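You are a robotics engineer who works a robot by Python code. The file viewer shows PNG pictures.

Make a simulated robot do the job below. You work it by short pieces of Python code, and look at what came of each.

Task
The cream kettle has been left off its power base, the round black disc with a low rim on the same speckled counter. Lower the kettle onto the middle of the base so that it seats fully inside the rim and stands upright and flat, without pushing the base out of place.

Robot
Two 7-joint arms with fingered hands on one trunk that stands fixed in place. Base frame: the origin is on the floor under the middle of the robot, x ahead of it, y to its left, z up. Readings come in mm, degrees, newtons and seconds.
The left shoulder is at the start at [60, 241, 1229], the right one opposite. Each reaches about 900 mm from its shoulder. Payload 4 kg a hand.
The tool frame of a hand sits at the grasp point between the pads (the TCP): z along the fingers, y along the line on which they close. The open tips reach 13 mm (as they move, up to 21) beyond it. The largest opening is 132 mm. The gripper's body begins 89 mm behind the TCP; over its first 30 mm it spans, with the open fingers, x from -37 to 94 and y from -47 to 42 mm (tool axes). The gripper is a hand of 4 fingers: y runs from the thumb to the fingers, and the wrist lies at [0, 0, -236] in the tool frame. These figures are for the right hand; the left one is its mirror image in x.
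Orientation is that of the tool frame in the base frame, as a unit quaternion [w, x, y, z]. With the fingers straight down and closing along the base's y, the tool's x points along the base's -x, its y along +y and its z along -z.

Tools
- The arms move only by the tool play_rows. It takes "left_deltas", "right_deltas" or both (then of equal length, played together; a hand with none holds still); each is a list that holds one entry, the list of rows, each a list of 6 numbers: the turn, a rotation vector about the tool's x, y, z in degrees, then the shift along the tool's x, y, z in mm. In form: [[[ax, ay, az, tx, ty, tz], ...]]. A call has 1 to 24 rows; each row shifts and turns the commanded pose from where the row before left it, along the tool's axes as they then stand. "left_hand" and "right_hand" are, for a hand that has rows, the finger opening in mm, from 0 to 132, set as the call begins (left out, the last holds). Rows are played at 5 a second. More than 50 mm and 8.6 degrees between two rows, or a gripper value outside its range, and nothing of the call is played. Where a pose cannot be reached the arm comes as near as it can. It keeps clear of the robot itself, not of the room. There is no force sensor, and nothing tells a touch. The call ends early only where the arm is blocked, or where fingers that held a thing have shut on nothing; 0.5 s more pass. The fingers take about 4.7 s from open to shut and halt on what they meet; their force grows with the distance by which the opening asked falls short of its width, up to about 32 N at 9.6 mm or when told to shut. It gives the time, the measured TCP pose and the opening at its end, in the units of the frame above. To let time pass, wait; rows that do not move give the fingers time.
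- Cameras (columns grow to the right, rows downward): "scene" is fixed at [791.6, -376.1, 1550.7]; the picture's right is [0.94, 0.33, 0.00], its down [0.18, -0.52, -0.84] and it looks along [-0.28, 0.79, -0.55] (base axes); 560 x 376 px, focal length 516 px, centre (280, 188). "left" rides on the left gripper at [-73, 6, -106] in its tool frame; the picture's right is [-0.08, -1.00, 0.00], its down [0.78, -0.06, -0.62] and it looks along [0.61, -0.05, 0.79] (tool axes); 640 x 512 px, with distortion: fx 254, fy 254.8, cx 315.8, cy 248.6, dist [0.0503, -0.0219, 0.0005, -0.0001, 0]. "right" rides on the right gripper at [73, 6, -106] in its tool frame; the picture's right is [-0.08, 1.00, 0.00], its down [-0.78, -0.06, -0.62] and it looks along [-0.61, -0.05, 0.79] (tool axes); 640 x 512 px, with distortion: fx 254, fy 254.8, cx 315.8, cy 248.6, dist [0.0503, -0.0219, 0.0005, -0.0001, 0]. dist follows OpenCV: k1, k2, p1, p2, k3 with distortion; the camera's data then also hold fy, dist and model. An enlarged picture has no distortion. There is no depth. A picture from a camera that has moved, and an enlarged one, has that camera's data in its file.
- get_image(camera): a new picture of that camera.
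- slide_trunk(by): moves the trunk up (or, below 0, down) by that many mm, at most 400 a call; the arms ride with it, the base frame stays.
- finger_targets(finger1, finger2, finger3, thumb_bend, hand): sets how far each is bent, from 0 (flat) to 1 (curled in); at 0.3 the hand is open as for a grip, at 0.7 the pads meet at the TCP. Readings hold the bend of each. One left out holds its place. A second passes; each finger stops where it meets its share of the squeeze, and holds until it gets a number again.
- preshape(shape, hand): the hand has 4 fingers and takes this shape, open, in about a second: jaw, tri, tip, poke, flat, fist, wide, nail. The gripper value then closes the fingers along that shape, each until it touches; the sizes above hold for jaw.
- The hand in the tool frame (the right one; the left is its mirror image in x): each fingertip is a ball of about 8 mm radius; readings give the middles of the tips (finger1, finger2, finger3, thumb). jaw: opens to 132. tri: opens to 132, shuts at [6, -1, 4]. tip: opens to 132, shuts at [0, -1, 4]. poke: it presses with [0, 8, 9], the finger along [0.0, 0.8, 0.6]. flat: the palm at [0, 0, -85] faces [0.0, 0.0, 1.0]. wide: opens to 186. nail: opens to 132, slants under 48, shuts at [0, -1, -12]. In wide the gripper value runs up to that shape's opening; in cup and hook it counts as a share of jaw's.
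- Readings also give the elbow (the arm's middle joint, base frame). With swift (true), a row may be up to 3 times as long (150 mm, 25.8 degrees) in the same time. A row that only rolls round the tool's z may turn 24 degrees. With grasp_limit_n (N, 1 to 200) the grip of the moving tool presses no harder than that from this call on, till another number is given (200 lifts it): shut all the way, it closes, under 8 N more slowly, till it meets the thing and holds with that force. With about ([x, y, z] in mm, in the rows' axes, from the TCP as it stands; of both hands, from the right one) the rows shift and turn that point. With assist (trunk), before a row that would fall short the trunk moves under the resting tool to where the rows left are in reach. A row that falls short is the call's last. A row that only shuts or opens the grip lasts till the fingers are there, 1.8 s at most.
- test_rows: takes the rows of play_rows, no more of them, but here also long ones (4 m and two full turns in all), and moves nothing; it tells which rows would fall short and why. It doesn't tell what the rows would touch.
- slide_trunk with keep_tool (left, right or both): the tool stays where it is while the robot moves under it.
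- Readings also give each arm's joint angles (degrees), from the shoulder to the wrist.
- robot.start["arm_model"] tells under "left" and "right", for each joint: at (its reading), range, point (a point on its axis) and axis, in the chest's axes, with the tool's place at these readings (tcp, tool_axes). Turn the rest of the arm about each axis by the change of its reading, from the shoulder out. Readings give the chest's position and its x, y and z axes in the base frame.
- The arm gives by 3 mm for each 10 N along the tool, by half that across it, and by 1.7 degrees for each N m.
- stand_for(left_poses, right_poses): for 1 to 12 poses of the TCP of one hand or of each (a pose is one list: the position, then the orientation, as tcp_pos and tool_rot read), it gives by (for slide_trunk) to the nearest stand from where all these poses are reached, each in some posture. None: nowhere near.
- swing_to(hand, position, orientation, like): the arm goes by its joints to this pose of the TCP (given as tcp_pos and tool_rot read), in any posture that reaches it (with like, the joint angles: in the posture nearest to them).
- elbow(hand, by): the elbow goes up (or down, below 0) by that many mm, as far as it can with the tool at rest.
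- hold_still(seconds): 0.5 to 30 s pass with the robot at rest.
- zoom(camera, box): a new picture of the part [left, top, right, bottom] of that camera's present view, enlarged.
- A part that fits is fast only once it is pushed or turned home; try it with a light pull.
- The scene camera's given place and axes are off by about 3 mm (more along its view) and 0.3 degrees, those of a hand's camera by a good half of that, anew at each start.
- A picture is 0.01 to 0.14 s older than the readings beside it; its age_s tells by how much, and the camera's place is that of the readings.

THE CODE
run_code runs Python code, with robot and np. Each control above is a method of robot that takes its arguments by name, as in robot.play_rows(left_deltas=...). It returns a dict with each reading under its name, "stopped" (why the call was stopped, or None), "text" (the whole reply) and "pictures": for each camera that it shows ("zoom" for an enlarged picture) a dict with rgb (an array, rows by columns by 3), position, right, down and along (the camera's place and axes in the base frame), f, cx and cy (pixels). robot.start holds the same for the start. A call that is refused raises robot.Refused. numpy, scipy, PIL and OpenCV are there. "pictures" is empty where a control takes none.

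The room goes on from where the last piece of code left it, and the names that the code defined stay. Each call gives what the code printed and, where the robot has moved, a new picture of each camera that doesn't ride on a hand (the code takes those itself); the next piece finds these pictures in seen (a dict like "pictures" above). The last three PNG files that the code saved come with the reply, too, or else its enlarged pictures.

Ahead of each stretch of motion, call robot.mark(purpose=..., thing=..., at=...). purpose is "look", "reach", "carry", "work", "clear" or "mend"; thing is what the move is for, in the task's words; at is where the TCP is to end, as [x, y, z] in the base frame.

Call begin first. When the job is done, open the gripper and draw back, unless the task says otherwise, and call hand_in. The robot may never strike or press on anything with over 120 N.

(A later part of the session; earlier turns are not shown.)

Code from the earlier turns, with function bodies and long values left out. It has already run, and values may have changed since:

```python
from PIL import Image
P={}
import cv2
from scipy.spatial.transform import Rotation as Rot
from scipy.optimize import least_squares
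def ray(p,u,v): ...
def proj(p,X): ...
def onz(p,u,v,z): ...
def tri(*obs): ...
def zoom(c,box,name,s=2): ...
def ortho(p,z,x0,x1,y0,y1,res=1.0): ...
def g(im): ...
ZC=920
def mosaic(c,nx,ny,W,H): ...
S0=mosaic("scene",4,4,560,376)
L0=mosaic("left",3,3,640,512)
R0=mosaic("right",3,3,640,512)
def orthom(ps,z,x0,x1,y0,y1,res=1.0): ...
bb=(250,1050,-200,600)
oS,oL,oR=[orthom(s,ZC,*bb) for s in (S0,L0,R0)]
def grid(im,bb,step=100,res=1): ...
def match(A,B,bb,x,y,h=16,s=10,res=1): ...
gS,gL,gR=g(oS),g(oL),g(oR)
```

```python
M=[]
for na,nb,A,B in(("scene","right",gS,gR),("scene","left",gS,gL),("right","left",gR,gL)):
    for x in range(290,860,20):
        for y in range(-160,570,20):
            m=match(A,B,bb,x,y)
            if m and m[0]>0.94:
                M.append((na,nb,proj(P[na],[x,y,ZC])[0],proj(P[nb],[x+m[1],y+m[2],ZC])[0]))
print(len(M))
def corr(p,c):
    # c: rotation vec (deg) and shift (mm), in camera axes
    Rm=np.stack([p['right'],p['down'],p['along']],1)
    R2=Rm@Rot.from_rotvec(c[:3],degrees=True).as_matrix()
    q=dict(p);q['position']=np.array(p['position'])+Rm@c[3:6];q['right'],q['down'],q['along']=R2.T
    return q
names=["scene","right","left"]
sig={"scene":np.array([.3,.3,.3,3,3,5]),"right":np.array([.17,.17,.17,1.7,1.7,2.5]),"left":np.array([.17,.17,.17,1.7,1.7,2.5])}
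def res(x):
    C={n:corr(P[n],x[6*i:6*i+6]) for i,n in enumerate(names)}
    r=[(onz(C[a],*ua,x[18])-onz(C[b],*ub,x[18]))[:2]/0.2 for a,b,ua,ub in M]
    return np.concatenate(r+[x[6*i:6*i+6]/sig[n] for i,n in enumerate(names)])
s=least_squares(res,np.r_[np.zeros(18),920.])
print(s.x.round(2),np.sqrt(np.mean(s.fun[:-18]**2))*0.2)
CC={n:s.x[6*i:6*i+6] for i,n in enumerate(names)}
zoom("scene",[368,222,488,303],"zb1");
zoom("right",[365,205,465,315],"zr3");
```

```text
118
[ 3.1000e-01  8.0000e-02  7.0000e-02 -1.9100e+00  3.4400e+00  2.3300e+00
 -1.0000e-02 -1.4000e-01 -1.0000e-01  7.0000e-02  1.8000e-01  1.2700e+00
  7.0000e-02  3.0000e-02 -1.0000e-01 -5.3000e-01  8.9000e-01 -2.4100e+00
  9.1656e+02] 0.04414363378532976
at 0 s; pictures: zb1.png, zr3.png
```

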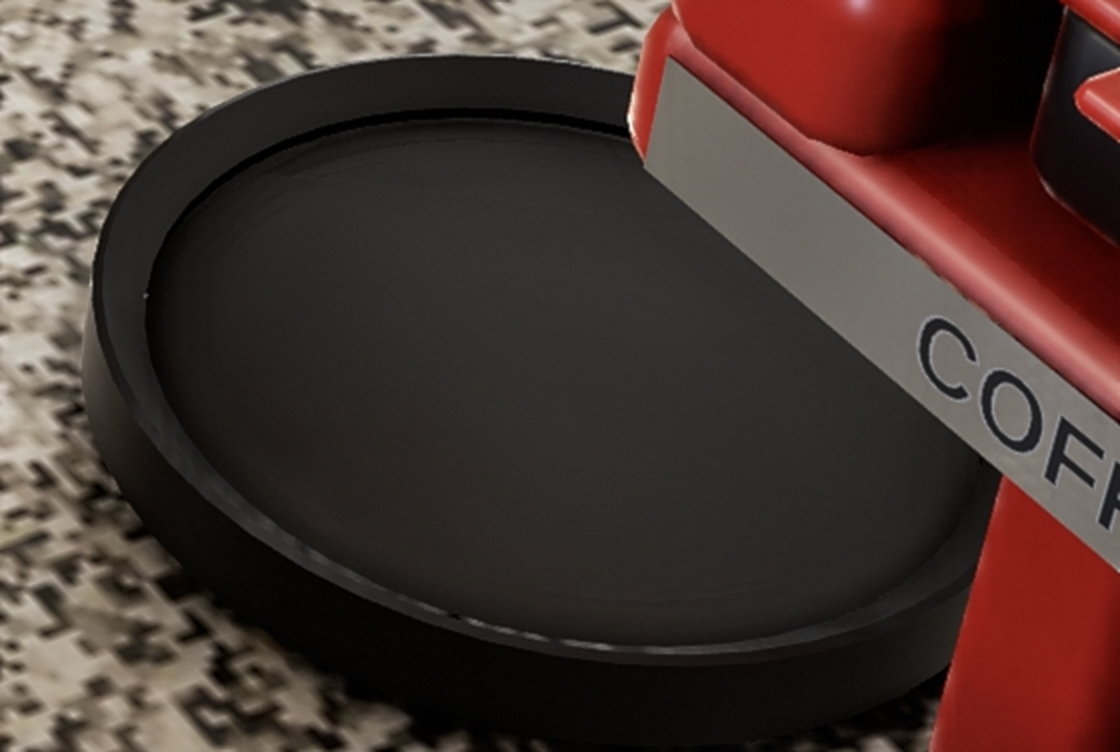

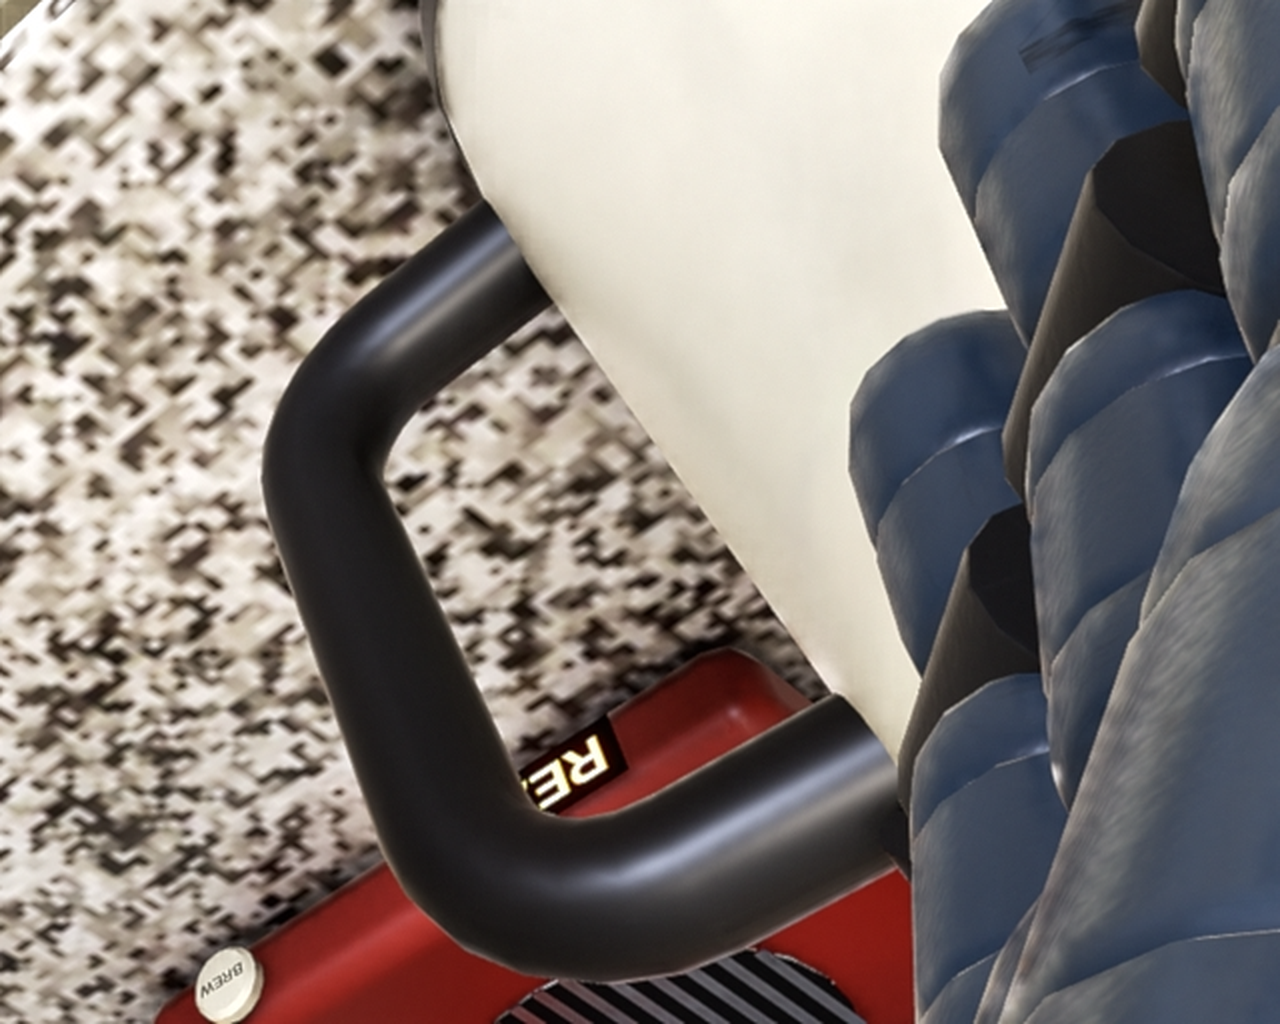

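```python
def bright(p,gam=0.45): return (255*(p['rgb']/255.)**gam).astype(np.uint8)
Q={k:corr(P[k],CC[c]) for k,c in dict(scene='scene',left='left',right='right',zk='scene',zb='scene',zr='right',zk1='scene',zk2='scene',zl='left',zr2='right',zb1='scene',zr3='right').items()}
ZC=s.x[18]
def circfit(pts):
    pts=np.array(pts)[:,:2]
    f=least_squares(lambda x:np.linalg.norm(pts-x[:2],axis=1)-x[2],np.r_[pts.mean(0),70])
    return f.x.round(1),np.abs(f.fun).max().round(2)
top=[(92,280),(110,205),(170,135),(250,92),(350,63),(470,54),(560,60),(630,73),(100,345),(135,425),(200,500),(300,570),(400,617),(520,650),(650,665),(780,660),(880,635),(960,595)]
for h in (15,20,25,30): print(h,circfit([onz(Q['zb1'],u,v,ZC+h) for u,v in top]))
# kettle foot
b1=[(330,548),(400,597),(480,630),(570,643),(660,639),(850,565),(905,498),(270,478)]
print('foot',circfit([onz(Q['zk1'],u,v,ZC) for u,v in b1]+[onz(Q['zl'],u,v,ZC) for u,v in[(581,10),(588,70),(612,130),(650,180)]]+[onz(Q['zr2'],u,v,ZC) for u,v in[(10,826),(60,808),(130,799),(200,806)]]))
b2=[(360,535),(420,570),(500,594),(580,602),(660,598),(845,520),(900,460),(280,455),(252,400)]
for h in (8,10,12,14,16):
  print('band',h,circfit([onz(Q['zk1'],u,v,ZC+h) for u,v in b2]+[onz(Q['zl'],u,v,ZC+h) for u,v in[(594,10),(603,70),(627,130),(668,182)]]+[onz(Q['zr2'],u,v,ZC+h) for u,v in[(10,846),(70,824),(140,814),(210,819)]]))
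Image.fromarray(bright(P['zb1'])).save("zb1b.png")
```

```text
15 (array([805.9, 389.2,  90.8]), np.float64(0.7))
20 (array([805.8, 383. ,  90.1]), np.float64(0.7))
25 (array([805.7, 376.8,  89.3]), np.float64(0.69))
30 (array([805.5, 370.6,  88.6]), np.float64(0.69))
foot (array([605.3, 173.3,  76.8]), np.float64(1.19))
band 8 (array([603.7, 173.6,  74.2]), np.float64(2.35))
band 10 (array([603.9, 173.2,  75.1]), np.float64(1.66))
band 12 (array([604.1, 172.7,  75.9]), np.float64(0.98))
band 14 (array([604.3, 172.3,  76.8]), np.float64(0.5))
band 16 (array([604.5, 171.9,  77.6]), np.float64(0.64))
at 0 s; pictures: zb1b.png
```

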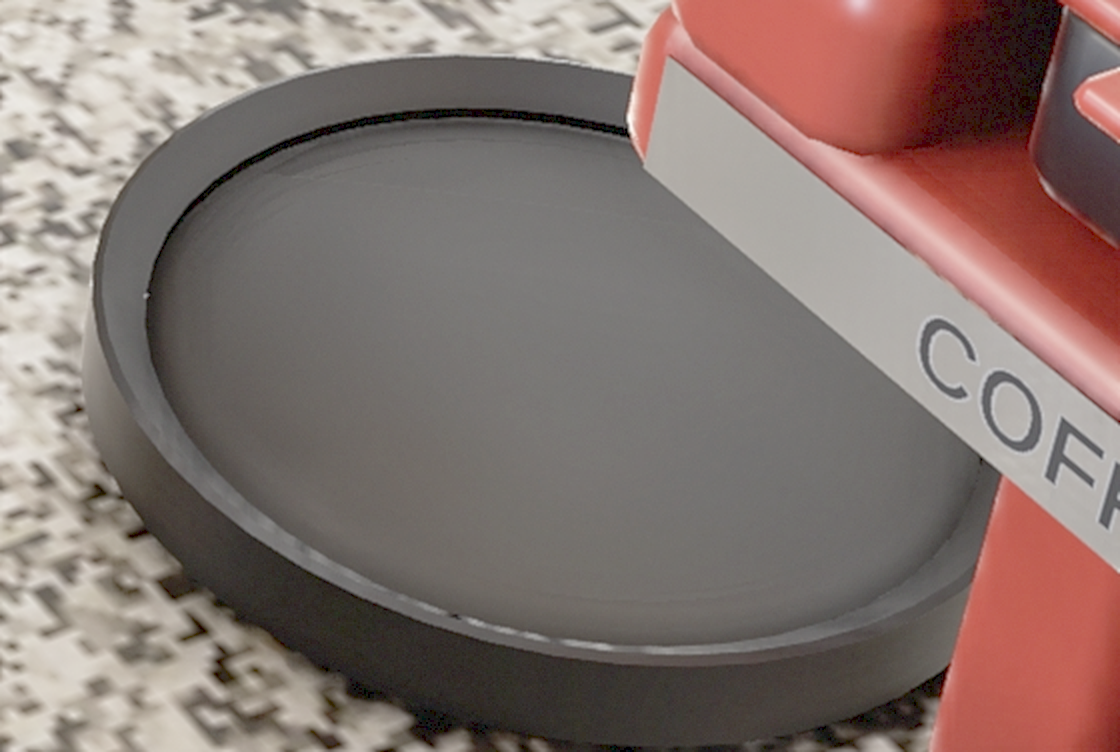

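```python
bot=[(90,430),(120,490),(190,580),(300,660),(400,705),(520,737),(650,747),(800,733),(900,695),(945,668)]
print('base bottom',circfit([onz(Q['zb1'],u,v,ZC) for u,v in bot]))
inn=[(146,300),(165,235),(220,175),(300,135),(380,115),(470,108),(560,114),(625,127),(155,375),(185,435),(900,585),(950,535),(980,475)]
for h in (16,18,20,22): print('inner',h,circfit([onz(Q['zb1'],u,v,ZC+h) for u,v in inn]))
fl=[(225,180),(300,143),(380,124),(470,118),(560,124),(625,136)]
for h in (12,14,16,18): print('floor',h,[np.round(np.linalg.norm(onz(Q['zb1'],u,v,ZC+h)[:2]-[805.7,378]),1) for u,v in fl])
# lid rim
rim=[(408,310),(425,365),(480,425),(560,462),(640,481),(705,485),(880,452),(945,410),(985,355),(999,300)]
for h in (170,180,190,200): print('rim',h,circfit([onz(Q['zk2'],u,v,ZC+h) for u,v in rim]))
for h in (180,190,195):
    a,b=onz(Q['zk2'],718,471,ZC+h),onz(Q['zk2'],865,446,ZC+h);print('hinge',h,a.round(1),b.round(1),np.degrees(np.arctan2(*(b-a)[1::-1])), np.degrees(np.arctan2(*((a+b)/2-[604.5,172.3,0])[1::-1])))
K0=np.array([604.5,172.3,ZC])
def onplane(p,u,v,X0,n):
    o,d=ray(p,u,v);return o+d*((X0-o)@n)/(d@n)
ctr=[(520,255),(440,305),(370,360),(330,430),(330,500),(370,610),(420,730),(465,830),(530,885),(610,900),(720,865),(860,785)]
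outr=[(483,203),(400,265),(320,340),(275,410),(262,480),(295,610),(345,750),(385,860),(460,945),(600,980),(750,945),(890,868)]
inr=[(550,303),(480,355),(420,405),(392,445),(385,480),(440,610),(490,720),(525,790),(550,815),(600,818),(700,772),(835,695)]
for ang in (-60,-62,-64):
    e=np.array([np.cos(np.radians(ang)),np.sin(np.radians(ang)),0]);n=np.cross([0,0,1],e)
    X=np.array([onplane(Q['zr3'],u,v,K0,n) for u,v in ctr])
    print(ang,[(round((x-K0)@e),round(x[2]-ZC)) for x in X]); print(proj(Q['zk1'],X).round().tolist())
```

```text
base bottom (array([805.5, 381.4,  88.9]), np.float64(0.83))
inner 16 (array([805.9, 381. ,  78.8]), np.float64(0.28))
inner 18 (array([805.9, 378.5,  78.5]), np.float64(0.27))
inner 20 (array([805.8, 376.1,  78.3]), np.float64(0.27))
inner 22 (array([805.8, 373.6,  78. ]), np.float64(0.27))
floor 12 [np.float64(81.3), np.float64(82.2), np.float64(82.8), np.float64(83.3), np.float64(84.0), np.float64(84.3)]
floor 14 [np.float64(79.8), np.float64(80.2), np.float64(80.5), np.float64(80.7), np.float64(81.3), np.float64(81.6)]
floor 16 [np.float64(78.4), np.float64(78.3), np.float64(78.1), np.float64(78.1), np.float64(78.6), np.float64(78.9)]
floor 18 [np.float64(77.1), np.float64(76.4), np.float64(75.9), np.float64(75.6), np.float64(75.9), np.float64(76.2)]
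rim 170 (array([596.6, 198.9,  61.9]), np.float64(0.48))
rim 180 (array([600.8, 186.3,  60.5]), np.float64(0.47))
rim 190 (array([605. , 173.8,  59.2]), np.float64(0.46))
rim 200 (array([609.2, 161.3,  57.8]), np.float64(0.45))
hinge 180 [ 621.7  134.1 1096.6] [ 646.3  150.7 1096.6] 33.95981425350774 -45.38931323076496
hinge 190 [ 625.5  122.8 1106.6] [ 649.5  138.9 1106.6] 33.959814253507815 -51.50047462281108
hinge 195 [ 627.3  117.1 1111.6] [ 651.1  133.1 1111.6] 33.959814253508 -53.68772893287382
-60 [(76, 46), (93, 48), (108, 54), (119, 67), (122, 84), (121, 112), (119, 141), (118, 163), (111, 176), (101, 184), (86, 185), (65, 181)]
[[663.0, 494.0], [680.0, 548.0], [697.0, 591.0], [711.0, 591.0], [718.0, 546.0], [720.0, 435.0], [721.0, 316.0], [722.0, 221.0], [715.0, 139.0], [704.0, 70.0], [686.0, 6.0], [661.0, -53.0]]
-62 [(76, 49), (92, 52), (107, 58), (118, 71), (121, 88), (120, 117), (119, 145), (117, 166), (110, 179), (101, 186), (86, 187), (65, 183)]
[[650.0, 484.0], [664.0, 535.0], [678.0, 575.0], [689.0, 573.0], [695.0, 528.0], [697.0, 418.0], [698.0, 301.0], [698.0, 207.0], [693.0, 126.0], [684.0, 58.0], [669.0, -2.0], [649.0, -59.0]]
-64 [(76, 52), (92, 56), (107, 63), (117, 76), (121, 93), (120, 121), (118, 149), (116, 169), (110, 182), (100, 189), (86, 189), (65, 184)]
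[[637.0, 473.0], [648.0, 522.0], [659.0, 559.0], [668.0, 556.0], [672.0, 510.0], [674.0, 401.0], [675.0, 285.0], [675.0, 192.0], [671.0, 113.0], [664.0, 47.0], [653.0, -11.0], [637.0, -65.0]]
at 0 s; pictures: none, as the robot has not moved
```

```python
for ang in (-54,-55,-56):
    e=np.array([np.cos(np.radians(ang)),np.sin(np.radians(ang)),0]);n=np.cross([0,0,1],e)
    X=np.array([onplane(Q['zr3'],u,v,K0,n) for u,v in ctr])
    print(ang,[(round((x-K0)@e),round(x[2]-ZC)) for x in X]); print(proj(Q['zk1'],X).round().tolist())
ang=-55.2
e=np.array([np.cos(np.radians(ang)),np.sin(np.radians(ang)),0]);n=np.cross([0,0,1],e)
for L in (outr,inr):
    X=np.array([onplane(Q['zr3'],u,v,K0,n) for u,v in L]);print([(round((x-K0)@e),round(x[2]-ZC)) for x in X])
for v,(a,b) in {280:(714,846),400:(715,841),550:(717,835)}.items():
    A=onplane(Q['zk1'],a,v,K0+122*e,e);B=onplane(Q['zk1'],b,v,K0+122*e,e);print((A-K0)@n,(B-K0)@n,A[2]-ZC)
S=Q['scene']
print('wall foot',onz(S,1460/4,545/4,ZC),onz(S,1790/4,805/4,ZC))
print('edge',onz(S,700/4,950/4,ZC),onz(S,960/4,1470/4,ZC))
print('toaster',onz(S,1060/4,780/4,ZC),onz(S,1440/4,695/4,ZC))
print('coffee tray corner',tri((S,1600/4,1370/4),(Q['zr3'],725,648)))
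print('coffee column',onz(S,1880/4,1235/4,ZC+35),onz(S,1930/4,1265/4,ZC+35))
zoom("right",[330,260,490,430],"zr4");
```

```text
-54 [(77, 35), (95, 36), (111, 39), (122, 51), (126, 69), (125, 99), (123, 129), (121, 152), (114, 167), (104, 175), (87, 178), (66, 175)]
[[702.0, 524.0], [729.0, 587.0], [756.0, 639.0], [778.0, 645.0], [788.0, 601.0], [791.0, 487.0], [793.0, 365.0], [793.0, 266.0], [783.0, 179.0], [765.0, 103.0], [735.0, 33.0], [697.0, -34.0]]
-55 [(77, 37), (94, 38), (110, 42), (121, 54), (125, 71), (124, 101), (122, 131), (120, 154), (113, 168), (103, 177), (87, 179), (66, 176)]
[[695.0, 519.0], [721.0, 581.0], [746.0, 631.0], [766.0, 636.0], [776.0, 592.0], [779.0, 478.0], [781.0, 356.0], [781.0, 259.0], [772.0, 172.0], [755.0, 98.0], [727.0, 28.0], [691.0, -37.0]]
-56 [(77, 39), (94, 40), (110, 44), (121, 57), (125, 74), (124, 104), (122, 133), (120, 156), (113, 170), (103, 178), (87, 180), (65, 177)]
[[689.0, 514.0], [713.0, 574.0], [736.0, 623.0], [755.0, 627.0], [764.0, 582.0], [767.0, 470.0], [769.0, 348.0], [769.0, 251.0], [760.0, 165.0], [744.0, 92.0], [719.0, 24.0], [685.0, -40.0]]
[(79, 18), (98, 21), (118, 29), (130, 41), (137, 58), (137, 93), (135, 128), (134, 153), (126, 173), (108, 189), (87, 193), (67, 191)]
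[(76, 54), (91, 57), (104, 61), (111, 67), (115, 74), (113, 110), (111, 136), (109, 152), (107, 158), (100, 163), (84, 163), (63, 161)]
-12.60447663947212 12.20507923140655 153.76955897034918
-11.691668265357915 12.61451650389451 123.16570555875387
-10.333742244533752 13.207592434506855 82.53949119163474
wall foot [597.11938736 858.23979233 916.55878662] [826.76607406 613.68449221 916.55878662]
edge [332.36436354 307.55889694 916.55878662] [571.98434058  68.22314227 916.55878662]
toaster [445.63648613 506.29901756 916.55878662] [624.42422694 664.24225086 916.55878662]
coffee tray corner (array([785.5, 182. , 924.4]), [2.1, 2.1])
coffee column [879.55029315 263.11582223 951.55878662] [898.24480811 253.1634497  951.55878662]
at 0 s; pictures: zr4.png
```

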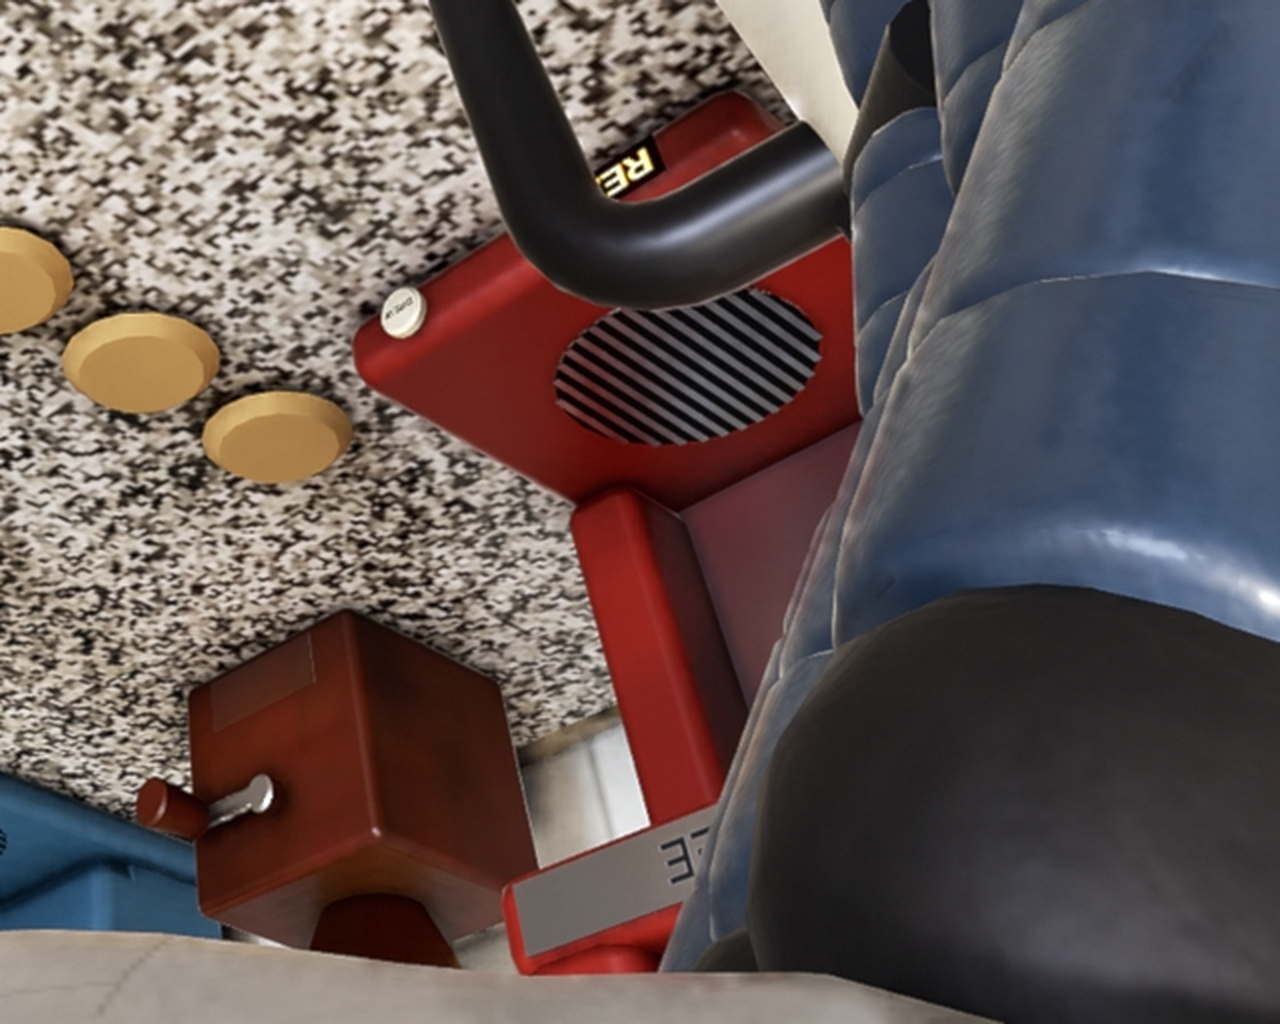

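```python
def q2R(q): return Rot.from_quat([q[1],q[2],q[3],q[0]]).as_matrix()
def R2q(R): 
    q=Rot.from_matrix(R).as_quat(); return [float(q[3]),float(q[0]),float(q[1]),float(q[2])]
st=robot.start
Tr,Rr=np.array(st['right_tcp_pos']),q2R(st['right_tool_rot'])
Tl,Rl=np.array(st['left_tcp_pos']),q2R(st['left_tool_rot'])
for nm,a,b in [("L f1 pip",(962,225),(230,452)),("L f1 dip",(975,291),(272,352)),("L th pip",(790,315),(975,600)),("L th dip",(775,410),(962,494))]:
    X,e_=tri((S,a[0]/4,a[1]/4),(Q['left'],b[0]/2,b[1]/2)); print(nm,(Rl.T@(X-Tl)).round(1),e_)
for nm,uv,x in [("f1 pip",(1075,440),35),("f1 dip",(1015,343),34),("th pip",(285,595),13),("th dip",(303,487),12)]:
    X=onplane(Q['right'],uv[0]/2,uv[1]/2,Tr+Rr[:,0]*x,Rr[:,0]);print(nm,(Rr.T@(X-Tr)).round(1))
print('inner outline finger1',[(Rr.T@(onplane(Q['right'],u/2,v/2,Tr+Rr[:,0]*23,Rr[:,0])-Tr))[1:].round().tolist() for u,v in [(960,305),(922,345),(945,400),(960,490),(925,550),(888,720)]])
print('inner outline thumb',[(Rr.T@(onplane(Q['right'],u/2,v/2,Tr,Rr[:,0])-Tr))[1:].round().tolist() for u,v in [(340,437),(380,465),(382,530),(395,625),(420,700),(448,810)]])
print('plate',tri((S,2187/4,1265/4),(corr(P['zr4'],CC['right']),528,955)),tri((S,2170/4,1318/4),(corr(P['zr4'],CC['right']),513,885)))
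zoom("scene",[0,90,200,290],"zh");zoom("scene",[160,0,290,130],"zh2");
```

```text
L f1 pip [-28.1  57.8 -48.3] [0.7, 0.7]
L f1 dip [-28.2  68.9 -16.6] [0.9, 0.9]
L th pip [ -8.4 -57.6 -49.1] [0.3, 0.3]
L th dip [ -7.2 -72.5 -17.4] [0.8, 0.8]
f1 pip [ 35.   57.9 -50.8]
f1 dip [ 34.   68.8 -19.1]
th pip [ 13.  -56.8 -49.4]
th dip [ 12.  -71.3 -17. ]
inner outline finger1 [[87.0, 31.0], [68.0, 8.0], [61.0, -18.0], [51.0, -45.0], [41.0, -57.0], [27.0, -80.0]]
inner outline thumb [[-88.0, 25.0], [-69.0, 9.0], [-58.0, -19.0], [-44.0, -46.0], [-34.0, -62.0], [-25.0, -78.0]]
plate (array([ 927.7,   76.9, 1139.1]), [0.0, 0.0]) (array([ 928.6,   76.8, 1119.6]), [0.1, 0.1])
at 0 s; pictures: zh.png, zh2.png
```

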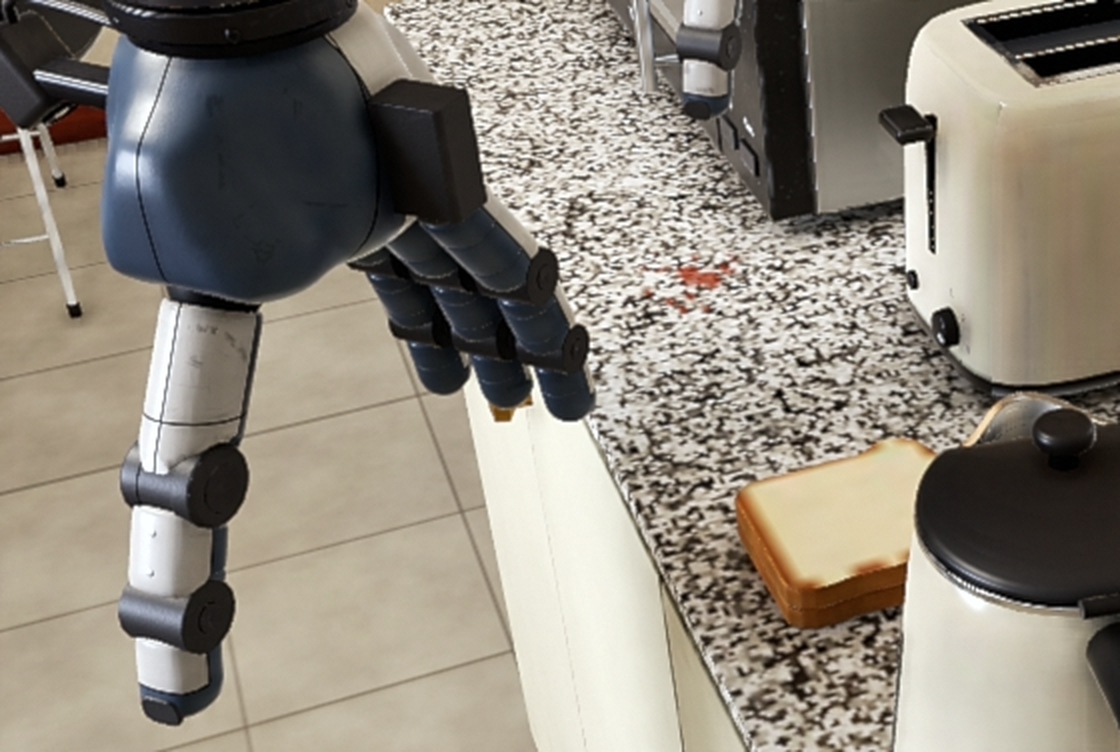

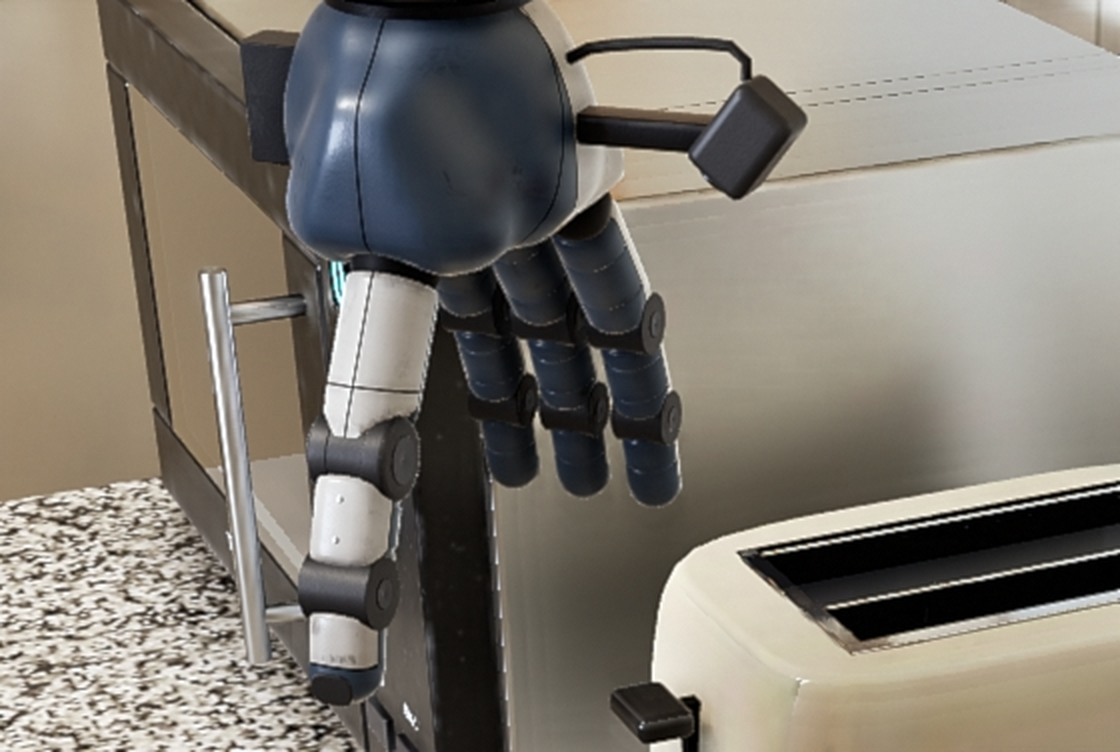

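```python
from scipy.spatial.transform import Slerp
B0=np.array([805.7,381.0,ZC])
def toolR(psi,pitch):
    ps,pt=np.radians([psi,pitch])
    z=np.array([np.cos(ps)*np.cos(pt),np.sin(ps)*np.cos(pt),-np.sin(pt)]);y=np.array([-np.sin(ps),np.cos(ps),0])
    return np.stack([np.cross(y,z),y,z],1)
def rows_from(T,R,poses):
    out=[]
    for T2,R2 in poses:
        out.append([float(v) for v in np.r_[Rot.from_matrix(R.T@R2).as_rotvec(degrees=True),R.T@(T2-T)]]);T,R=T2,R2
    return out
def hd(psi): return np.array([np.cos(np.radians(psi)),np.sin(np.radians(psi)),0])
UP=np.array([0,0,1.])
print('plate left',onz(S,1757/4,915/4,1139),onz(S,1750/4,962/4,1119.6),'head side',onz(S,1790/4,815/4,1175),onz(S,2240/4,672/4,1175))
print('tray side',onz(S,1620/4,1340/4,ZC+25),onz(S,1870/4,1228/4,ZC+25))
print('toaster top',tri((S,1105/4,452/4),(Q['left'],75/2,165/2)))
print('spout tip',tri((S,1085/4,778/4),(Q['right'],1175/2,478/2)))
def ease(t): return t*t*(3-2*t)
for psi0,pit,psi1 in [(15,25,-20),(20,20,-15)]:
    G=K0+UP*108-hd(psi0)*16;RG=toolR(psi0,pit);PG=G-RG[:,2]*130
    sl=Slerp([0,1],Rot.from_matrix([Rl,RG]))
    poses=[(Tl+(PG-Tl)*t,sl(t).as_matrix()) for t in np.linspace(0,1,11)[1:]]+[(G,RG),(G+UP*45,RG)]
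    for t in np.linspace(0,1,7)[1:]:
        ps=psi0+(psi1-psi0)*t
        poses.append((K0+(B0-K0)*t+UP*153-hd(ps)*16,toolR(ps,pit)))
    poses.append((poses[-1][0]-UP*31,poses[-1][1]))
    r=robot.test_rows(left_deltas=[rows_from(Tl,Rl,poses)]);print(r)
    print(robot.stand_for(left_poses=[[float(v) for v in T]+R2q(R) for T,R in poses[9:]])['text'])
```

```text
plate left [ 808.23451569  195.15883552 1139.        ] [ 809.11916421  195.46658531 1119.6       ] head side [ 812.00116958  201.61034156 1175.        ] [ 955.26076455  345.6968384  1175.        ]
tray side [791.17605496 186.03869315 941.55878662] [877.15890298 276.49707125 941.55878662]
toaster top (array([ 463.7,  529.7, 1105.5]), [0.7, 0.7])
spout tip (array([ 559.9,  238.5, 1109.6]), [1.0, 1.0])
{'stopped': None, 'text': "left hand would fall short: row 1, 2, 3, 4, 5, 6, 7, 8, 9, 10, 11, 12, 13, 14 (row 1: the arm would meet the robot's body; short by 15.0 mm and 4.0 degrees; another posture of the arm reaches the last pose; with assist the robot looks for a place from which the rows are in reach)\nleft fingertips at the last pose, as now bent (base frame): [[829.0, 452.0, 1057.0], [820.0, 455.0, 1036.0], [811.0, 459.0, 1015.0], [768.0, 315.0, 1036.0]]", 'left hand would fall short': "row 1, 2, 3, 4, 5, 6, 7, 8, 9, 10, 11, 12, 13, 14 (row 1: the arm would meet the robot's body; short by 15.0 mm and 4.0 degrees; another posture of the arm reaches the last pose; with assist the robot looks for a place from which the rows are in reach)", 'left fingertips at the last pose, as now bent (base frame)': [[829.0, 452.0, 1057.0], [820.0, 455.0, 1036.0], [811.0, 459.0, 1015.0], [768.0, 315.0, 1036.0]], 'pictures': {}}
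by: 0.0
{'stopped': None, 'text': "left hand would fall short: row 1, 2, 3, 4, 5, 6, 7, 8, 9, 10, 11, 12, 13, 14 (row 1: the arm would meet the robot's body; short by 16.0 mm and 5.0 degrees; another posture of the arm reaches the last pose; with assist the robot looks for a place from which the rows are in reach)\nleft fingertips at the last pose, as now bent (base frame): [[821.0, 454.0, 1059.0], [814.0, 456.0, 1037.0], [806.0, 458.0, 1015.0], [774.0, 311.0, 1037.0]]", 'left hand would fall short': "row 1, 2, 3, 4, 5, 6, 7, 8, 9, 10, 11, 12, 13, 14 (row 1: the arm would meet the robot's body; short by 16.0 mm and 5.0 degrees; another posture of the arm reaches the last pose; with assist the robot looks for a place from which the rows are in reach)", 'left fingertips at the last pose, as now bent (base frame)': [[821.0, 454.0, 1059.0], [814.0, 456.0, 1037.0], [806.0, 458.0, 1015.0], [774.0, 311.0, 1037.0]], 'pictures': {}}
by: 0.0
at 0 s; pictures: scene
```

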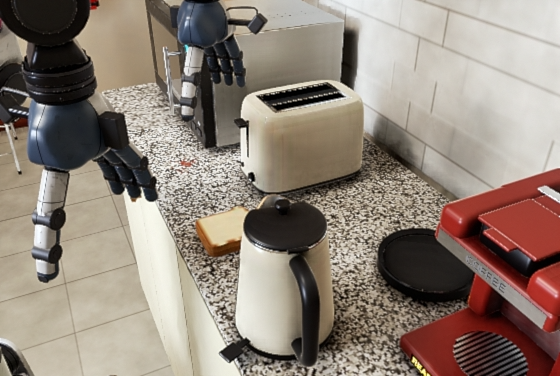

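```python
AM=robot.start['arm_model']
CP=np.array(st['chest position']);CA=np.array(st['chest axes']).T
def fk(q,hand='left',CP=CP,CA=CA):
    m=AM[hand];R=np.eye(3);t=np.zeros(3);pts=[]
    for i in range(7):
        p=np.array(m['point'][i]);a=np.array(m['axis'][i]);a=a/np.linalg.norm(a)
        pts.append(R@p+t)
        Ri=Rot.from_rotvec(a*np.radians(q[i]-m['at'][i])).as_matrix()
        t=R@(p-Ri@p)+t;R=R@Ri
    T=R@np.array(m['tcp'])+t;Rt=R@np.array(m['tool_axes']).T
    return CP+CA@T,CA@Rt,np.array([CP+CA@p for p in pts])
lo,hi=np.array(AM['left']['range']).T
def ik(T,R,q0,w=0.02):
    def f(q):
        t,r,_=fk(q);return np.r_[t-T,4*Rot.from_matrix(r.T@R).as_rotvec(degrees=True),w*(q-q0)]
    s=least_squares(f,np.clip(q0,lo+1,hi-1),bounds=(lo,hi));return s.x,np.linalg.norm(s.fun[:6])
q0=np.array(AM['left']['at']);print(fk(q0)[0],fk(q0)[2].round())
psi0,pit=15,25
G=K0+UP*108-hd(psi0)*16;RG=toolR(psi0,pit);PG=G-RG[:,2]*130
rng=np.random.default_rng(0);sols=[]
for i in range(60):
    q,e_=ik(PG,RG,rng.uniform(lo,hi),0.003)
    if e_<0.5: sols.append(q)
for q in sorted(sols,key=lambda q:fk(q)[2][3][2]): print(q.round(),fk(q)[2][3].round())
```

```text
[ 427.64904  323.05532 1220.72341] [[  59.  171. 1228.]
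 [  59.  242. 1228.]
 [  82.  218. 1326.]
 [ 162.  175. 1550.]
 [ 257.  220. 1539.]
 [ 428.  323. 1457.]
 [ 428.  323. 1402.]]
[ 14.  -6. 143. 143. -46. 101. -70.] [153. 185. 901.]
[ 16.  -4. 142. 143. -45. 103. -68.] [162. 197. 902.]
[  27.    8.  134.  143.  144. -115.  127.] [223. 270. 927.]
[  27.    8.  134.  143.  144. -115.  127.] [223. 270. 927.]
[ 27.   8. 134. 143. -36. 115. -53.] [223. 270. 927.]
[ 27.   8. 134. 143. -36. 115. -53.] [223. 270. 927.]
[106.  25.  67. 143.  36. 115.  40.] [ 377.  359. 1294.]
[106.  25.  67. 143.  36. 115.  40.] [ 377.  359. 1294.]
[106.  25.  67. 143.  36. 115.  40.] [ 377.  359. 1294.]
[106.  25.  67. 143.  36. 115.  40.] [ 377.  359. 1294.]
[106.  25.  67. 143.  36. 115.  40.] [ 377.  359. 1294.]
[106.  25.  67. 143.  36. 115.  40.] [ 377.  359. 1294.]
[106.  25.  67. 143.  36. 115.  40.] [ 377.  359. 1294.]
[106.  25.  67. 143.  36. 115.  40.] [ 377.  359. 1294.]
[106.  25.  67. 143.  36. 115.  40.] [ 377.  359. 1294.]
[ 106.   25.   67.  143. -144. -115. -140.] [ 377.  359. 1294.]
[106.  24.  66. 143.  36. 115.  40.] [ 377.  358. 1295.]
[ 128.   12.   49.  143. -132.  -98. -120.] [ 349.  288. 1409.]
[ 130.    9.   47.  143. -131.  -95. -117.] [ 342.  273. 1423.]
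[131.   8.  46. 143.  49.  94.  64.] [ 339.  268. 1428.]
[ 137.    2.   42.  143. -129.  -87. -110.] [ 319.  233. 1455.]
[139.  -0.  41. 143.  52.  84.  71.] [ 311.  220. 1463.]
[147. -10.  36. 143.  53.  74.  80.] [ 273.  163. 1487.]
[ 148.  -11.   35.  143. -127.  -72.  -99.] [ 269.  157. 1489.]
[ 156.  -23.   31.  143. -127.  -61.  -90.] [ 221.   93. 1494.]
[ 156.  -23.   31.  143. -127.  -61.  -90.] [ 221.   93. 1494.]
[156. -23.  31. 143.  53.  61.  90.] [ 221.   93. 1494.]
[156. -23.  31. 143.  53.  61.  90.] [ 221.   93. 1494.]
[156. -23.  31. 143.  53.  61.  90.] [ 221.   93. 1494.]
[152. -17.  33. 143.  53.  66.  85.] [ 245.  124. 1494.]
[154. -20.  32. 143.  53.  63.  88.] [ 232.  107. 1495.]
at 0 s; pictures: none, as the robot has not moved
```

```python
def rb(h): return 77-(h-14)*18/177
def finger(u,thumb=False):
    # u=0: jaw open, u=-1: wide, u=1: shut
    a0=np.array([35,24,8.]) if thumb else np.array([35,19,12.5])
    a=a0+(-u)*(np.array([43,43,43.])-a0) if u<0 else a0+u*(np.array([12,-28,-45.])-a0)
    p=[np.array([28,-92.])]
    for L,an in zip((52,35,22) if thumb else (52,33.4,23),np.radians(a)): p.append(p[-1]+L*np.array([np.sin(an),np.cos(an)]))
    pts=np.vstack([np.linspace(p[i],p[i+1],12) for i in range(3)]);rad=np.repeat([11.5,10.5,9.5] if thumb else [10,9,8],12)
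    if thumb: pts[:,0]*=-1
    return pts,rad
def contact(h,back,pit):
    R=toolR(0,pit);T=np.array([-back,0,h]);out=[]
    for x,th in((-23,0),(0,0),(23,0),(0,1)):
        for u in np.linspace(-1,1,401):
            pts,rad=finger(u,th);W=T+np.c_[np.full(len(pts),x),pts]@R.T
            d=np.hypot(W[:,0],W[:,1])-rb(W[:,2])-rad
            if d.min()<0:
                i=d.argmin();out.append((round(i/12,1),round(np.degrees(np.arctan2(-W[i,0],abs(W[i,1])))),round(W[i,2])));break
    palm=T+np.array([[x,0,-85] for x in(-37,0,37)])@R.T
    return [tuple(map(float,o)) for o in out],(-palm[:,0]-rb(palm[:,2])).round()
for pit in (20,30,40):
    for back in (10,16,22,28): print(pit,back,*contact(108,back,pit))
def bez(ps,t):
    ps=[np.array(p,float) for p in ps]
    while len(ps)>1: ps=[a+(b-a)*t for a,b in zip(ps,ps[1:])]
    return ps[0]
for psi0,pit,psi1 in [(15,30,-20),(10,35,-25)]:
  for c1 in ([440,322,1130],[490,322,1190],[470,250,1150]):
    G=K0+UP*108-hd(psi0)*20;RG=toolR(psi0,pit);PG=G-RG[:,2]*100
    sl=Slerp([0,1],Rot.from_matrix([Rl,RG]))
    poses=[(bez([Tl,c1,PG],t),sl(ease(t)).as_matrix()) for t in np.linspace(0,1,13)[1:]]+[(G,RG),(G+UP*45,RG)]
    for t in np.linspace(0,1,7)[1:]:
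        ps=psi0+(psi1-psi0)*t
        poses.append((K0+(B0-K0)*t+UP*153-hd(ps)*20,toolR(ps,pit)))
    poses.append((poses[-1][0]-UP*31,poses[-1][1]))
    r=robot.test_rows(left_deltas=[rows_from(Tl,Rl,poses)]);print(psi0,pit,c1,r['text'].split('\n')[0])
```

```text
20 10 [(1.7, 22.0, 139.0), (1.9, 21.0, 114.0), (2.8, 14.0, 87.0), (2.7, 9.0, 109.0)] [16. 25. 35.]
20 16 [(1.9, 20.0, 136.0), (2.8, 12.0, 108.0), (2.9, 15.0, 85.0), (2.9, 9.0, 107.0)] [22. 31. 41.]
20 22 [(2.8, 10.0, 129.0), (2.9, 13.0, 106.0), (2.9, 19.0, 85.0), (2.9, 13.0, 106.0)] [28. 37. 47.]
20 28 [(2.9, 12.0, 128.0), (2.9, 18.0, 106.0), (2.9, 23.0, 85.0), (2.9, 18.0, 106.0)] [34. 43. 53.]
30 10 [(0.8, 39.0, 155.0), (1.8, 22.0, 119.0), (2.9, 13.0, 86.0), (1.7, 26.0, 121.0)] [ 5. 20. 36.]
30 16 [(1.8, 21.0, 140.0), (2.8, 12.0, 108.0), (2.9, 18.0, 86.0), (2.9, 9.0, 106.0)] [11. 26. 42.]
30 22 [(2.6, 11.0, 130.0), (2.9, 14.0, 106.0), (2.9, 22.0, 85.0), (2.9, 14.0, 106.0)] [17. 32. 48.]
30 28 [(2.9, 9.0, 125.0), (2.9, 18.0, 105.0), (2.9, 26.0, 85.0), (2.9, 18.0, 105.0)] [23. 38. 54.]
40 10 [(0.5, 46.0, 171.0), (1.7, 25.0, 126.0), (2.9, 16.0, 88.0), (1.4, 30.0, 131.0)] [-8. 13. 34.]
40 16 [(0.7, 43.0, 166.0), (2.8, 12.0, 108.0), (2.9, 20.0, 87.0), (2.9, 10.0, 105.0)] [-2. 19. 40.]
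40 22 [(1.7, 23.0, 143.0), (2.9, 14.0, 105.0), (2.9, 25.0, 87.0), (2.9, 14.0, 105.0)] [ 4. 25. 46.]
40 28 [(2.7, 11.0, 127.0), (2.9, 18.0, 105.0), (2.9, 29.0, 86.0), (2.9, 18.0, 105.0)] [10. 31. 52.]
15 30 [440, 322, 1130] left hand would fall short: row 3, 4, 5, 6, 7, 8, 9, 10, 11, 12, 13, 14, 15 (row 3: the arm would meet the robot's body; short by 8.0 mm and 3.0 degrees; another posture of the arm reaches the last pose; with assist the robot looks for a place from which the rows are in reach)
15 30 [490, 322, 1190] left hand would fall short: row 4, 5, 6, 7, 8, 9, 10, 11, 12, 13, 14, 15 (row 4: the arm would meet the robot's body; short by 14.0 mm and 6.0 degrees; another posture of the arm reaches the last pose; with assist the robot looks for a place from which the rows are in reach)
15 30 [470, 250, 1150] left hand would fall short: row 3, 4, 5, 6, 7, 8, 9, 10, 11, 12, 13, 14, 15 (row 3: the arm would meet the robot's body; short by 20.0 mm and 5.0 degrees; another posture of the arm reaches the last pose; with assist the robot looks for a place from which the rows are in reach)
10 35 [440, 322, 1130] left hand would fall short: row 3, 4, 5, 6, 7, 8, 9, 10, 11, 12, 13, 14, 15 (row 3: the arm would meet the robot's body; short by 3.0 mm and 1.0 degrees; another posture of the arm reaches the last pose; with assist the robot looks for a place from which the rows are in reach)
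10 35 [490, 322, 1190] left hand would fall short: row 4, 5, 6, 7, 8, 9, 10, 11, 12, 13, 14, 15 (row 4: the arm would meet the robot's body; short by 10.0 mm and 4.0 degrees; another posture of the arm reaches the last pose; with assist the robot looks for a place from which the rows are in reach)
10 35 [470, 250, 1150] left hand would fall short: row 3, 4, 5, 6, 7, 8, 9, 10, 11, 12, 13, 14, 15 (row 3: the arm would meet the robot's body; short by 15.0 mm and 4.0 degrees; another posture of the arm reaches the last pose; with assist the robot looks for a place from which the rows are in reach)
at 0 s; pictures: scene
```

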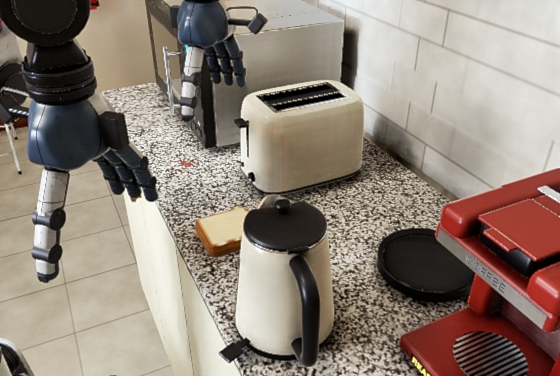

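```python
psi0,pit,psi1,back,hg=12,23,-25,16,108
G=K0+UP*hg-hd(psi0)*back;RG=toolR(psi0,pit);PG=G-RG[:,2]*110
def handpts(u=-1):
    L=[]
    for x,th in ((-23,0),(0,0),(23,0),(0,1)):
        pts,rad=finger(u,th);L.append(np.c_[np.full(len(pts),x),pts])
    L.append(np.array([[x,y,z] for x in(-37,37) for y in(-42,42) for z in(-90,-138,-236)]+[[-90,6,-106]]))
    return np.vstack(L)
HP=handpts()
RH=Tr+(handpts(0)*[-1,1,1])@Rr.T
def clear(T,R):
    W=T+HP@R.T;h=W[:,2]-ZC;r=np.hypot(*(W-K0)[:,:2].T)
    dk=np.hypot(np.maximum(r-rb(np.clip(h,0,200)),0),np.maximum(h-205,0)).min()
    ds=np.linalg.norm(W-[560,238,1108],axis=1).min()
    a=(W-[445,495,0])@hd(42);b=(W-[445,495,0])@hd(132)
    dt=np.sqrt(np.maximum(-a-50,0)**2+np.maximum(-b,0)**2+np.maximum(W[:,2]-1110,0)**2).min()
    dr=np.linalg.norm(W[:,None]-RH[None],axis=2).min()
    return np.round([dk,ds,dt,dr,h.min()])
qP,e_=ik(PG,RG,np.array([127,11,48,138,45,95,60.]),0.01);print(qP.round(),e_,fk(qP)[2][3].round(),PG)
qG,e_=ik(G,RG,qP);print(qG.round(),e_,fk(qG)[2][3].round())
qB,e_=ik(B0+UP*122-hd(psi1)*back,toolR(psi1,pit),qG);print(qB.round(),e_,fk(qB)[2][[3,5]].round())
for t in np.linspace(0,1,11):
    T,R,pts=fk(q0+(qP-q0)*t);print(round(t,1),T.round(),R[:,2].round(2),pts[3].round(),clear(T,R))
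```

```text
[127.  12.  43. 143.  39.  96.  61.] 0.000502182730108068 [ 352.  294. 1403.] [ 489.80678086  147.92120369 1067.53921075]
[122.  15.  34. 126.  28.  81.  55.] 0.0034516101546972627 [ 364.  314. 1372.]
[112.  12. -26.  64. -66.  56. 146.] 0.046120853214195755 [[ 382.  329. 1314.]
 [ 594.  480. 1131.]]
0.0 [ 428.  323. 1221.] [ 0.  0. -1.] [ 162.  175. 1550.] [168. 183. 129. 173. 316.]
0.1 [ 471.  305. 1162.] [ 0.11  0.02 -0.99] [ 187.  187. 1543.] [100. 121.  95. 157. 255.]
0.2 [ 504.  280. 1110.] [ 0.22  0.01 -0.98] [ 212.  198. 1534.] [ 55.  88. 112. 157. 201.]
0.3 [ 526.  251. 1066.] [ 0.33  0.   -0.94] [ 235.  210. 1523.] [ 34.  72. 149. 157. 157.]
0.4 [ 539.  221. 1034.] [ 0.44 -0.01 -0.9 ] [ 257.  222. 1510.] [ 20.  38. 179. 133. 123.]
0.5 [ 544.  193. 1012.] [ 0.55 -0.01 -0.84] [ 277.  234. 1495.] [ 27.  32. 203. 102.  99.]
0.6 [ 541.  169. 1003.] [ 0.64 -0.   -0.77] [ 296.  245. 1479.] [ 21.  55. 220.  79.  86.]
0.7 [ 534.  152. 1005.] [ 0.73  0.02 -0.69] [ 313.  257. 1461.] [ 34.  69. 231.  76.  84.]
0.8 [ 522.  142. 1017.] [ 0.8   0.06 -0.6 ] [ 328.  269. 1443.] [ 45.  74. 234.  91.  92.]
0.9 [ 507.  141. 1038.] [ 0.86  0.12 -0.5 ] [ 341.  282. 1423.] [ 67.  78. 231.  82. 110.]
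1.0 [ 490.  148. 1068.] [ 0.9   0.19 -0.39] [ 352.  294. 1403.] [ 97.  96. 222.  79. 135.]
at 0 s; pictures: none, as the robot has not moved
```

```python
for T_,ps,pt in [([470,150,1100],12,35),([465,150,1115],12,42),([455,160,1130],10,50),([470,170,1150],10,48),([445,150,1110],12,50),([450,180,1150],8,55),([460,145,1080],12,35)]:
    T_=np.array(T_,float);R_=toolR(ps,pt)
    q,e_=ik(T_,R_,np.array([140,12,35,140,40,70,60.]),0.01)
    cl=np.array([clear(*fk(q0+(q-q0)*t)[:2]) for t in np.linspace(0,1,21)])
    print(T_,ps,pt,q.round(),round(e_,1),fk(q)[2][3].round(),cl.min(0),[fk(q0+(q-q0)*t)[0].round().tolist() for t in(.33,.66)])
```

```text
[ 470.  150. 1100.] 12 35 [148.  12.  41. 144.  57.  69.  56.] 4.2 [ 271.  291. 1496.] [ 44.  30. 104.  45. 134.] [[520.0, 222.0, 1101.0], [524.0, 148.0, 1063.0]]
[ 465.  150. 1115.] 12 42 [152.  18.  43. 143.  67.  62.  44.] 0.0 [ 246.  326. 1506.] [ 35.  19. 108.  48. 151.] [[521.0, 209.0, 1115.0], [525.0, 136.0, 1087.0]]
[ 455.  160. 1130.] 10 50 [154.  28.  46. 141.  79.  60.  26.] 0.0 [ 227.  381. 1495.] [ 23.   6. 111.  48. 169.] [[528.0, 197.0, 1128.0], [532.0, 130.0, 1113.0]]
[ 470.  170. 1150.] 10 48 [156.  30.  45. 139.  79.  60.  22.] 0.0 [ 216.  394. 1495.] [ 25.  14. 113.  38. 185.] [[534.0, 200.0, 1137.0], [545.0, 138.0, 1131.0]]
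[ 445.  150. 1110.] 12 50 [152.  23.  47. 142.  77.  61.  34.] 0.0 [ 243.  355. 1497.] [ 27.  12. 110.  46. 151.] [[523.0, 196.0, 1118.0], [521.0, 125.0, 1092.0]]
[ 450.  180. 1150.] 8 55 [154.  38.  49. 138.  88.  64.  10.] 0.0 [ 211.  433. 1471.] [ 21.  11. 112.  34. 187.] [[539.0, 190.0, 1139.0], [545.0, 136.0, 1137.0]]
[ 460.  145. 1080.] 12 35 [144.   9.  43. 144.  57.  73.  59.] 8.6 [ 291.  274. 1481.] [ 43.  34. 103.  50. 116.] [[520.0, 221.0, 1090.0], [520.0, 145.0, 1044.0]]
at 0 s; pictures: none, as the robot has not moved
```

```python
HP=handpts(-1)[::2];RH=RH[::2]
PG=G-RG[:,2]*70
cands=[]
import time;t0=time.time()
while time.time()-t0<40:
    T_=rng.uniform([400,140,1050],[520,320,1220]);ps=rng.uniform(-5,30);pt=rng.uniform(20,65)
    R_=toolR(ps,pt)
    if np.linalg.norm(T_-236*R_[:,2]-[59,242,1228])<300: continue
    if clear(T_,R_)[:4].min()<50: continue
    q,e_=ik(T_,R_,np.array([rng.uniform(115,160),rng.uniform(0,30),30,135,40,65,60.]),0.01)
    if e_>0.3 or q[5]<25 or q[5]>105 or fk(q)[2][3][1]<255: continue
    F=[fk(q0+(q-q0)*t)[:2] for t in np.linspace(0,1,11)]
    cl=np.array([clear(*f) for f in F]).min(0)
    Ln=np.linalg.norm(np.diff([f[0] for f in F]+[PG,G],axis=0),axis=1).sum()
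    cands.append((Ln,cl,T_,ps,pt,q))
print(len(cands))
for thr in (45,55):
  print(thr)
  for c in sorted([c for c in cands if c[1][:4].min()>=thr],key=lambda c:c[0])[:8]: print(round(c[0]),c[1],c[2].round(),round(c[3]),round(c[4]),c[5].round(),fk(c[5])[2][3].round())
```

```text
314
45
413 [ 60.  62. 111.  83. 202.] [ 511.  210. 1130.] 0 50 [162.  30.  25. 134.  74.  37.   7.] [ 191.  400. 1504.]
451 [ 85.  85. 113.  70. 232.] [ 515.  218. 1188.] 0 41 [170.  31.  24. 137.  68.  39.  12.] [ 150.  409. 1516.]
463 [ 45.  47. 110.  95. 150.] [ 469.  213. 1066.] 2 64 [154.  33.  28. 135.  86.  42.  -2.] [ 224.  415. 1476.]
476 [ 54.  57. 110.  87. 196.] [ 488.  235. 1129.] 3 54 [158.  44.  34. 136.  80.  53.  -3.] [ 189.  469. 1452.]
492 [ 63.  54. 112.  86. 207.] [ 501.  228. 1158.] 11 47 [159.  37.  36. 136.  76.  57.  12.] [ 193.  433. 1481.]
493 [ 61.  69. 112.  90. 213.] [ 488.  243. 1152.] 10 51 [162.  40.  33. 136.  81.  55.   6.] [ 177.  450. 1476.]
502 [ 53.  48. 110.  87. 174.] [ 458.  229. 1097.] -2 63 [154.  48.  36. 137.  87.  55. -13.] [ 198.  483. 1431.]
504 [ 57.  87. 113. 124. 236.] [ 519.  295. 1156.] 2 51 [169.  45.  19. 130.  84.  43. -17.] [ 146.  478. 1464.]
55
413 [ 60.  62. 111.  83. 202.] [ 511.  210. 1130.] 0 50 [162.  30.  25. 134.  74.  37.   7.] [ 191.  400. 1504.]
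451 [ 85.  85. 113.  70. 232.] [ 515.  218. 1188.] 0 41 [170.  31.  24. 137.  68.  39.  12.] [ 150.  409. 1516.]
493 [ 61.  69. 112.  90. 213.] [ 488.  243. 1152.] 10 51 [162.  40.  33. 136.  81.  55.   6.] [ 177.  450. 1476.]
504 [ 57.  87. 113. 124. 236.] [ 519.  295. 1156.] 2 51 [169.  45.  19. 130.  84.  43. -17.] [ 146.  478. 1464.]
504 [ 59.  60. 118.  90. 221.] [ 504.  228. 1155.] 13 53 [159.  35.  35. 131.  87.  55.   5.] [ 196.  424. 1487.]
508 [ 66.  64. 113.  84. 211.] [ 470.  238. 1140.] 1 57 [161.  48.  35. 136.  88.  56. -12.] [ 172.  484. 1445.]
520 [ 64.  88.  95. 123. 242.] [ 498.  301. 1165.] 15 49 [170.  41.  21. 135.  80.  52.   3.] [ 143.  460. 1481.]
523 [ 82. 106. 111. 105. 237.] [ 474.  272. 1165.] -1 53 [169.  54.  29. 137.  86.  55. -19.] [ 133.  512. 1429.]
at 0 s; pictures: none, as the robot has not moved
```

```python
T1=np.array([500,200,1125.]);R1=toolR(2,44)
q1,e_=ik(T1,R1,np.array([158,24,25,138,68,42,18.]),0.01)
HP=handpts(-1)
cl=np.array([clear(*fk(q0+(q1-q0)*t)[:2]) for t in np.linspace(0,1,21)]).min(0)
print(q1.round(),e_,fk(q1)[2][3].round(),cl)
def show(r):
    global cur;cur=r
    print({k:r[k] for k in r if k.startswith('left') or k in('stopped','time_s','chest position')})
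def snap(c,name,s=2):
    p=robot.get_image(camera=c)['pictures'][c];P[name]=p
    Image.fromarray(p['rgb']).resize((p['rgb'].shape[1]*s,p['rgb'].shape[0]*s),Image.LANCZOS).save(name+'.png');return p
if e_<0.5 and cl[:4].min()>55:
    robot.mark(purpose="reach",thing="cream kettle",at=[float(v) for v in G])
    show(robot.preshape(shape="wide",hand="left"))
    show(robot.swing_to(hand="left",position=T1.tolist(),orientation=R2q(R1),like=q1.tolist()))
    snap("left","l1")
```

```text
[160.  29.  28. 140.  59.  45.  26.] 0.0011203205367411961 [ 203.  394. 1502.] [ 60.  53. 103.  87. 177.]
at 0 s; pictures: none, as the robot has not moved
```

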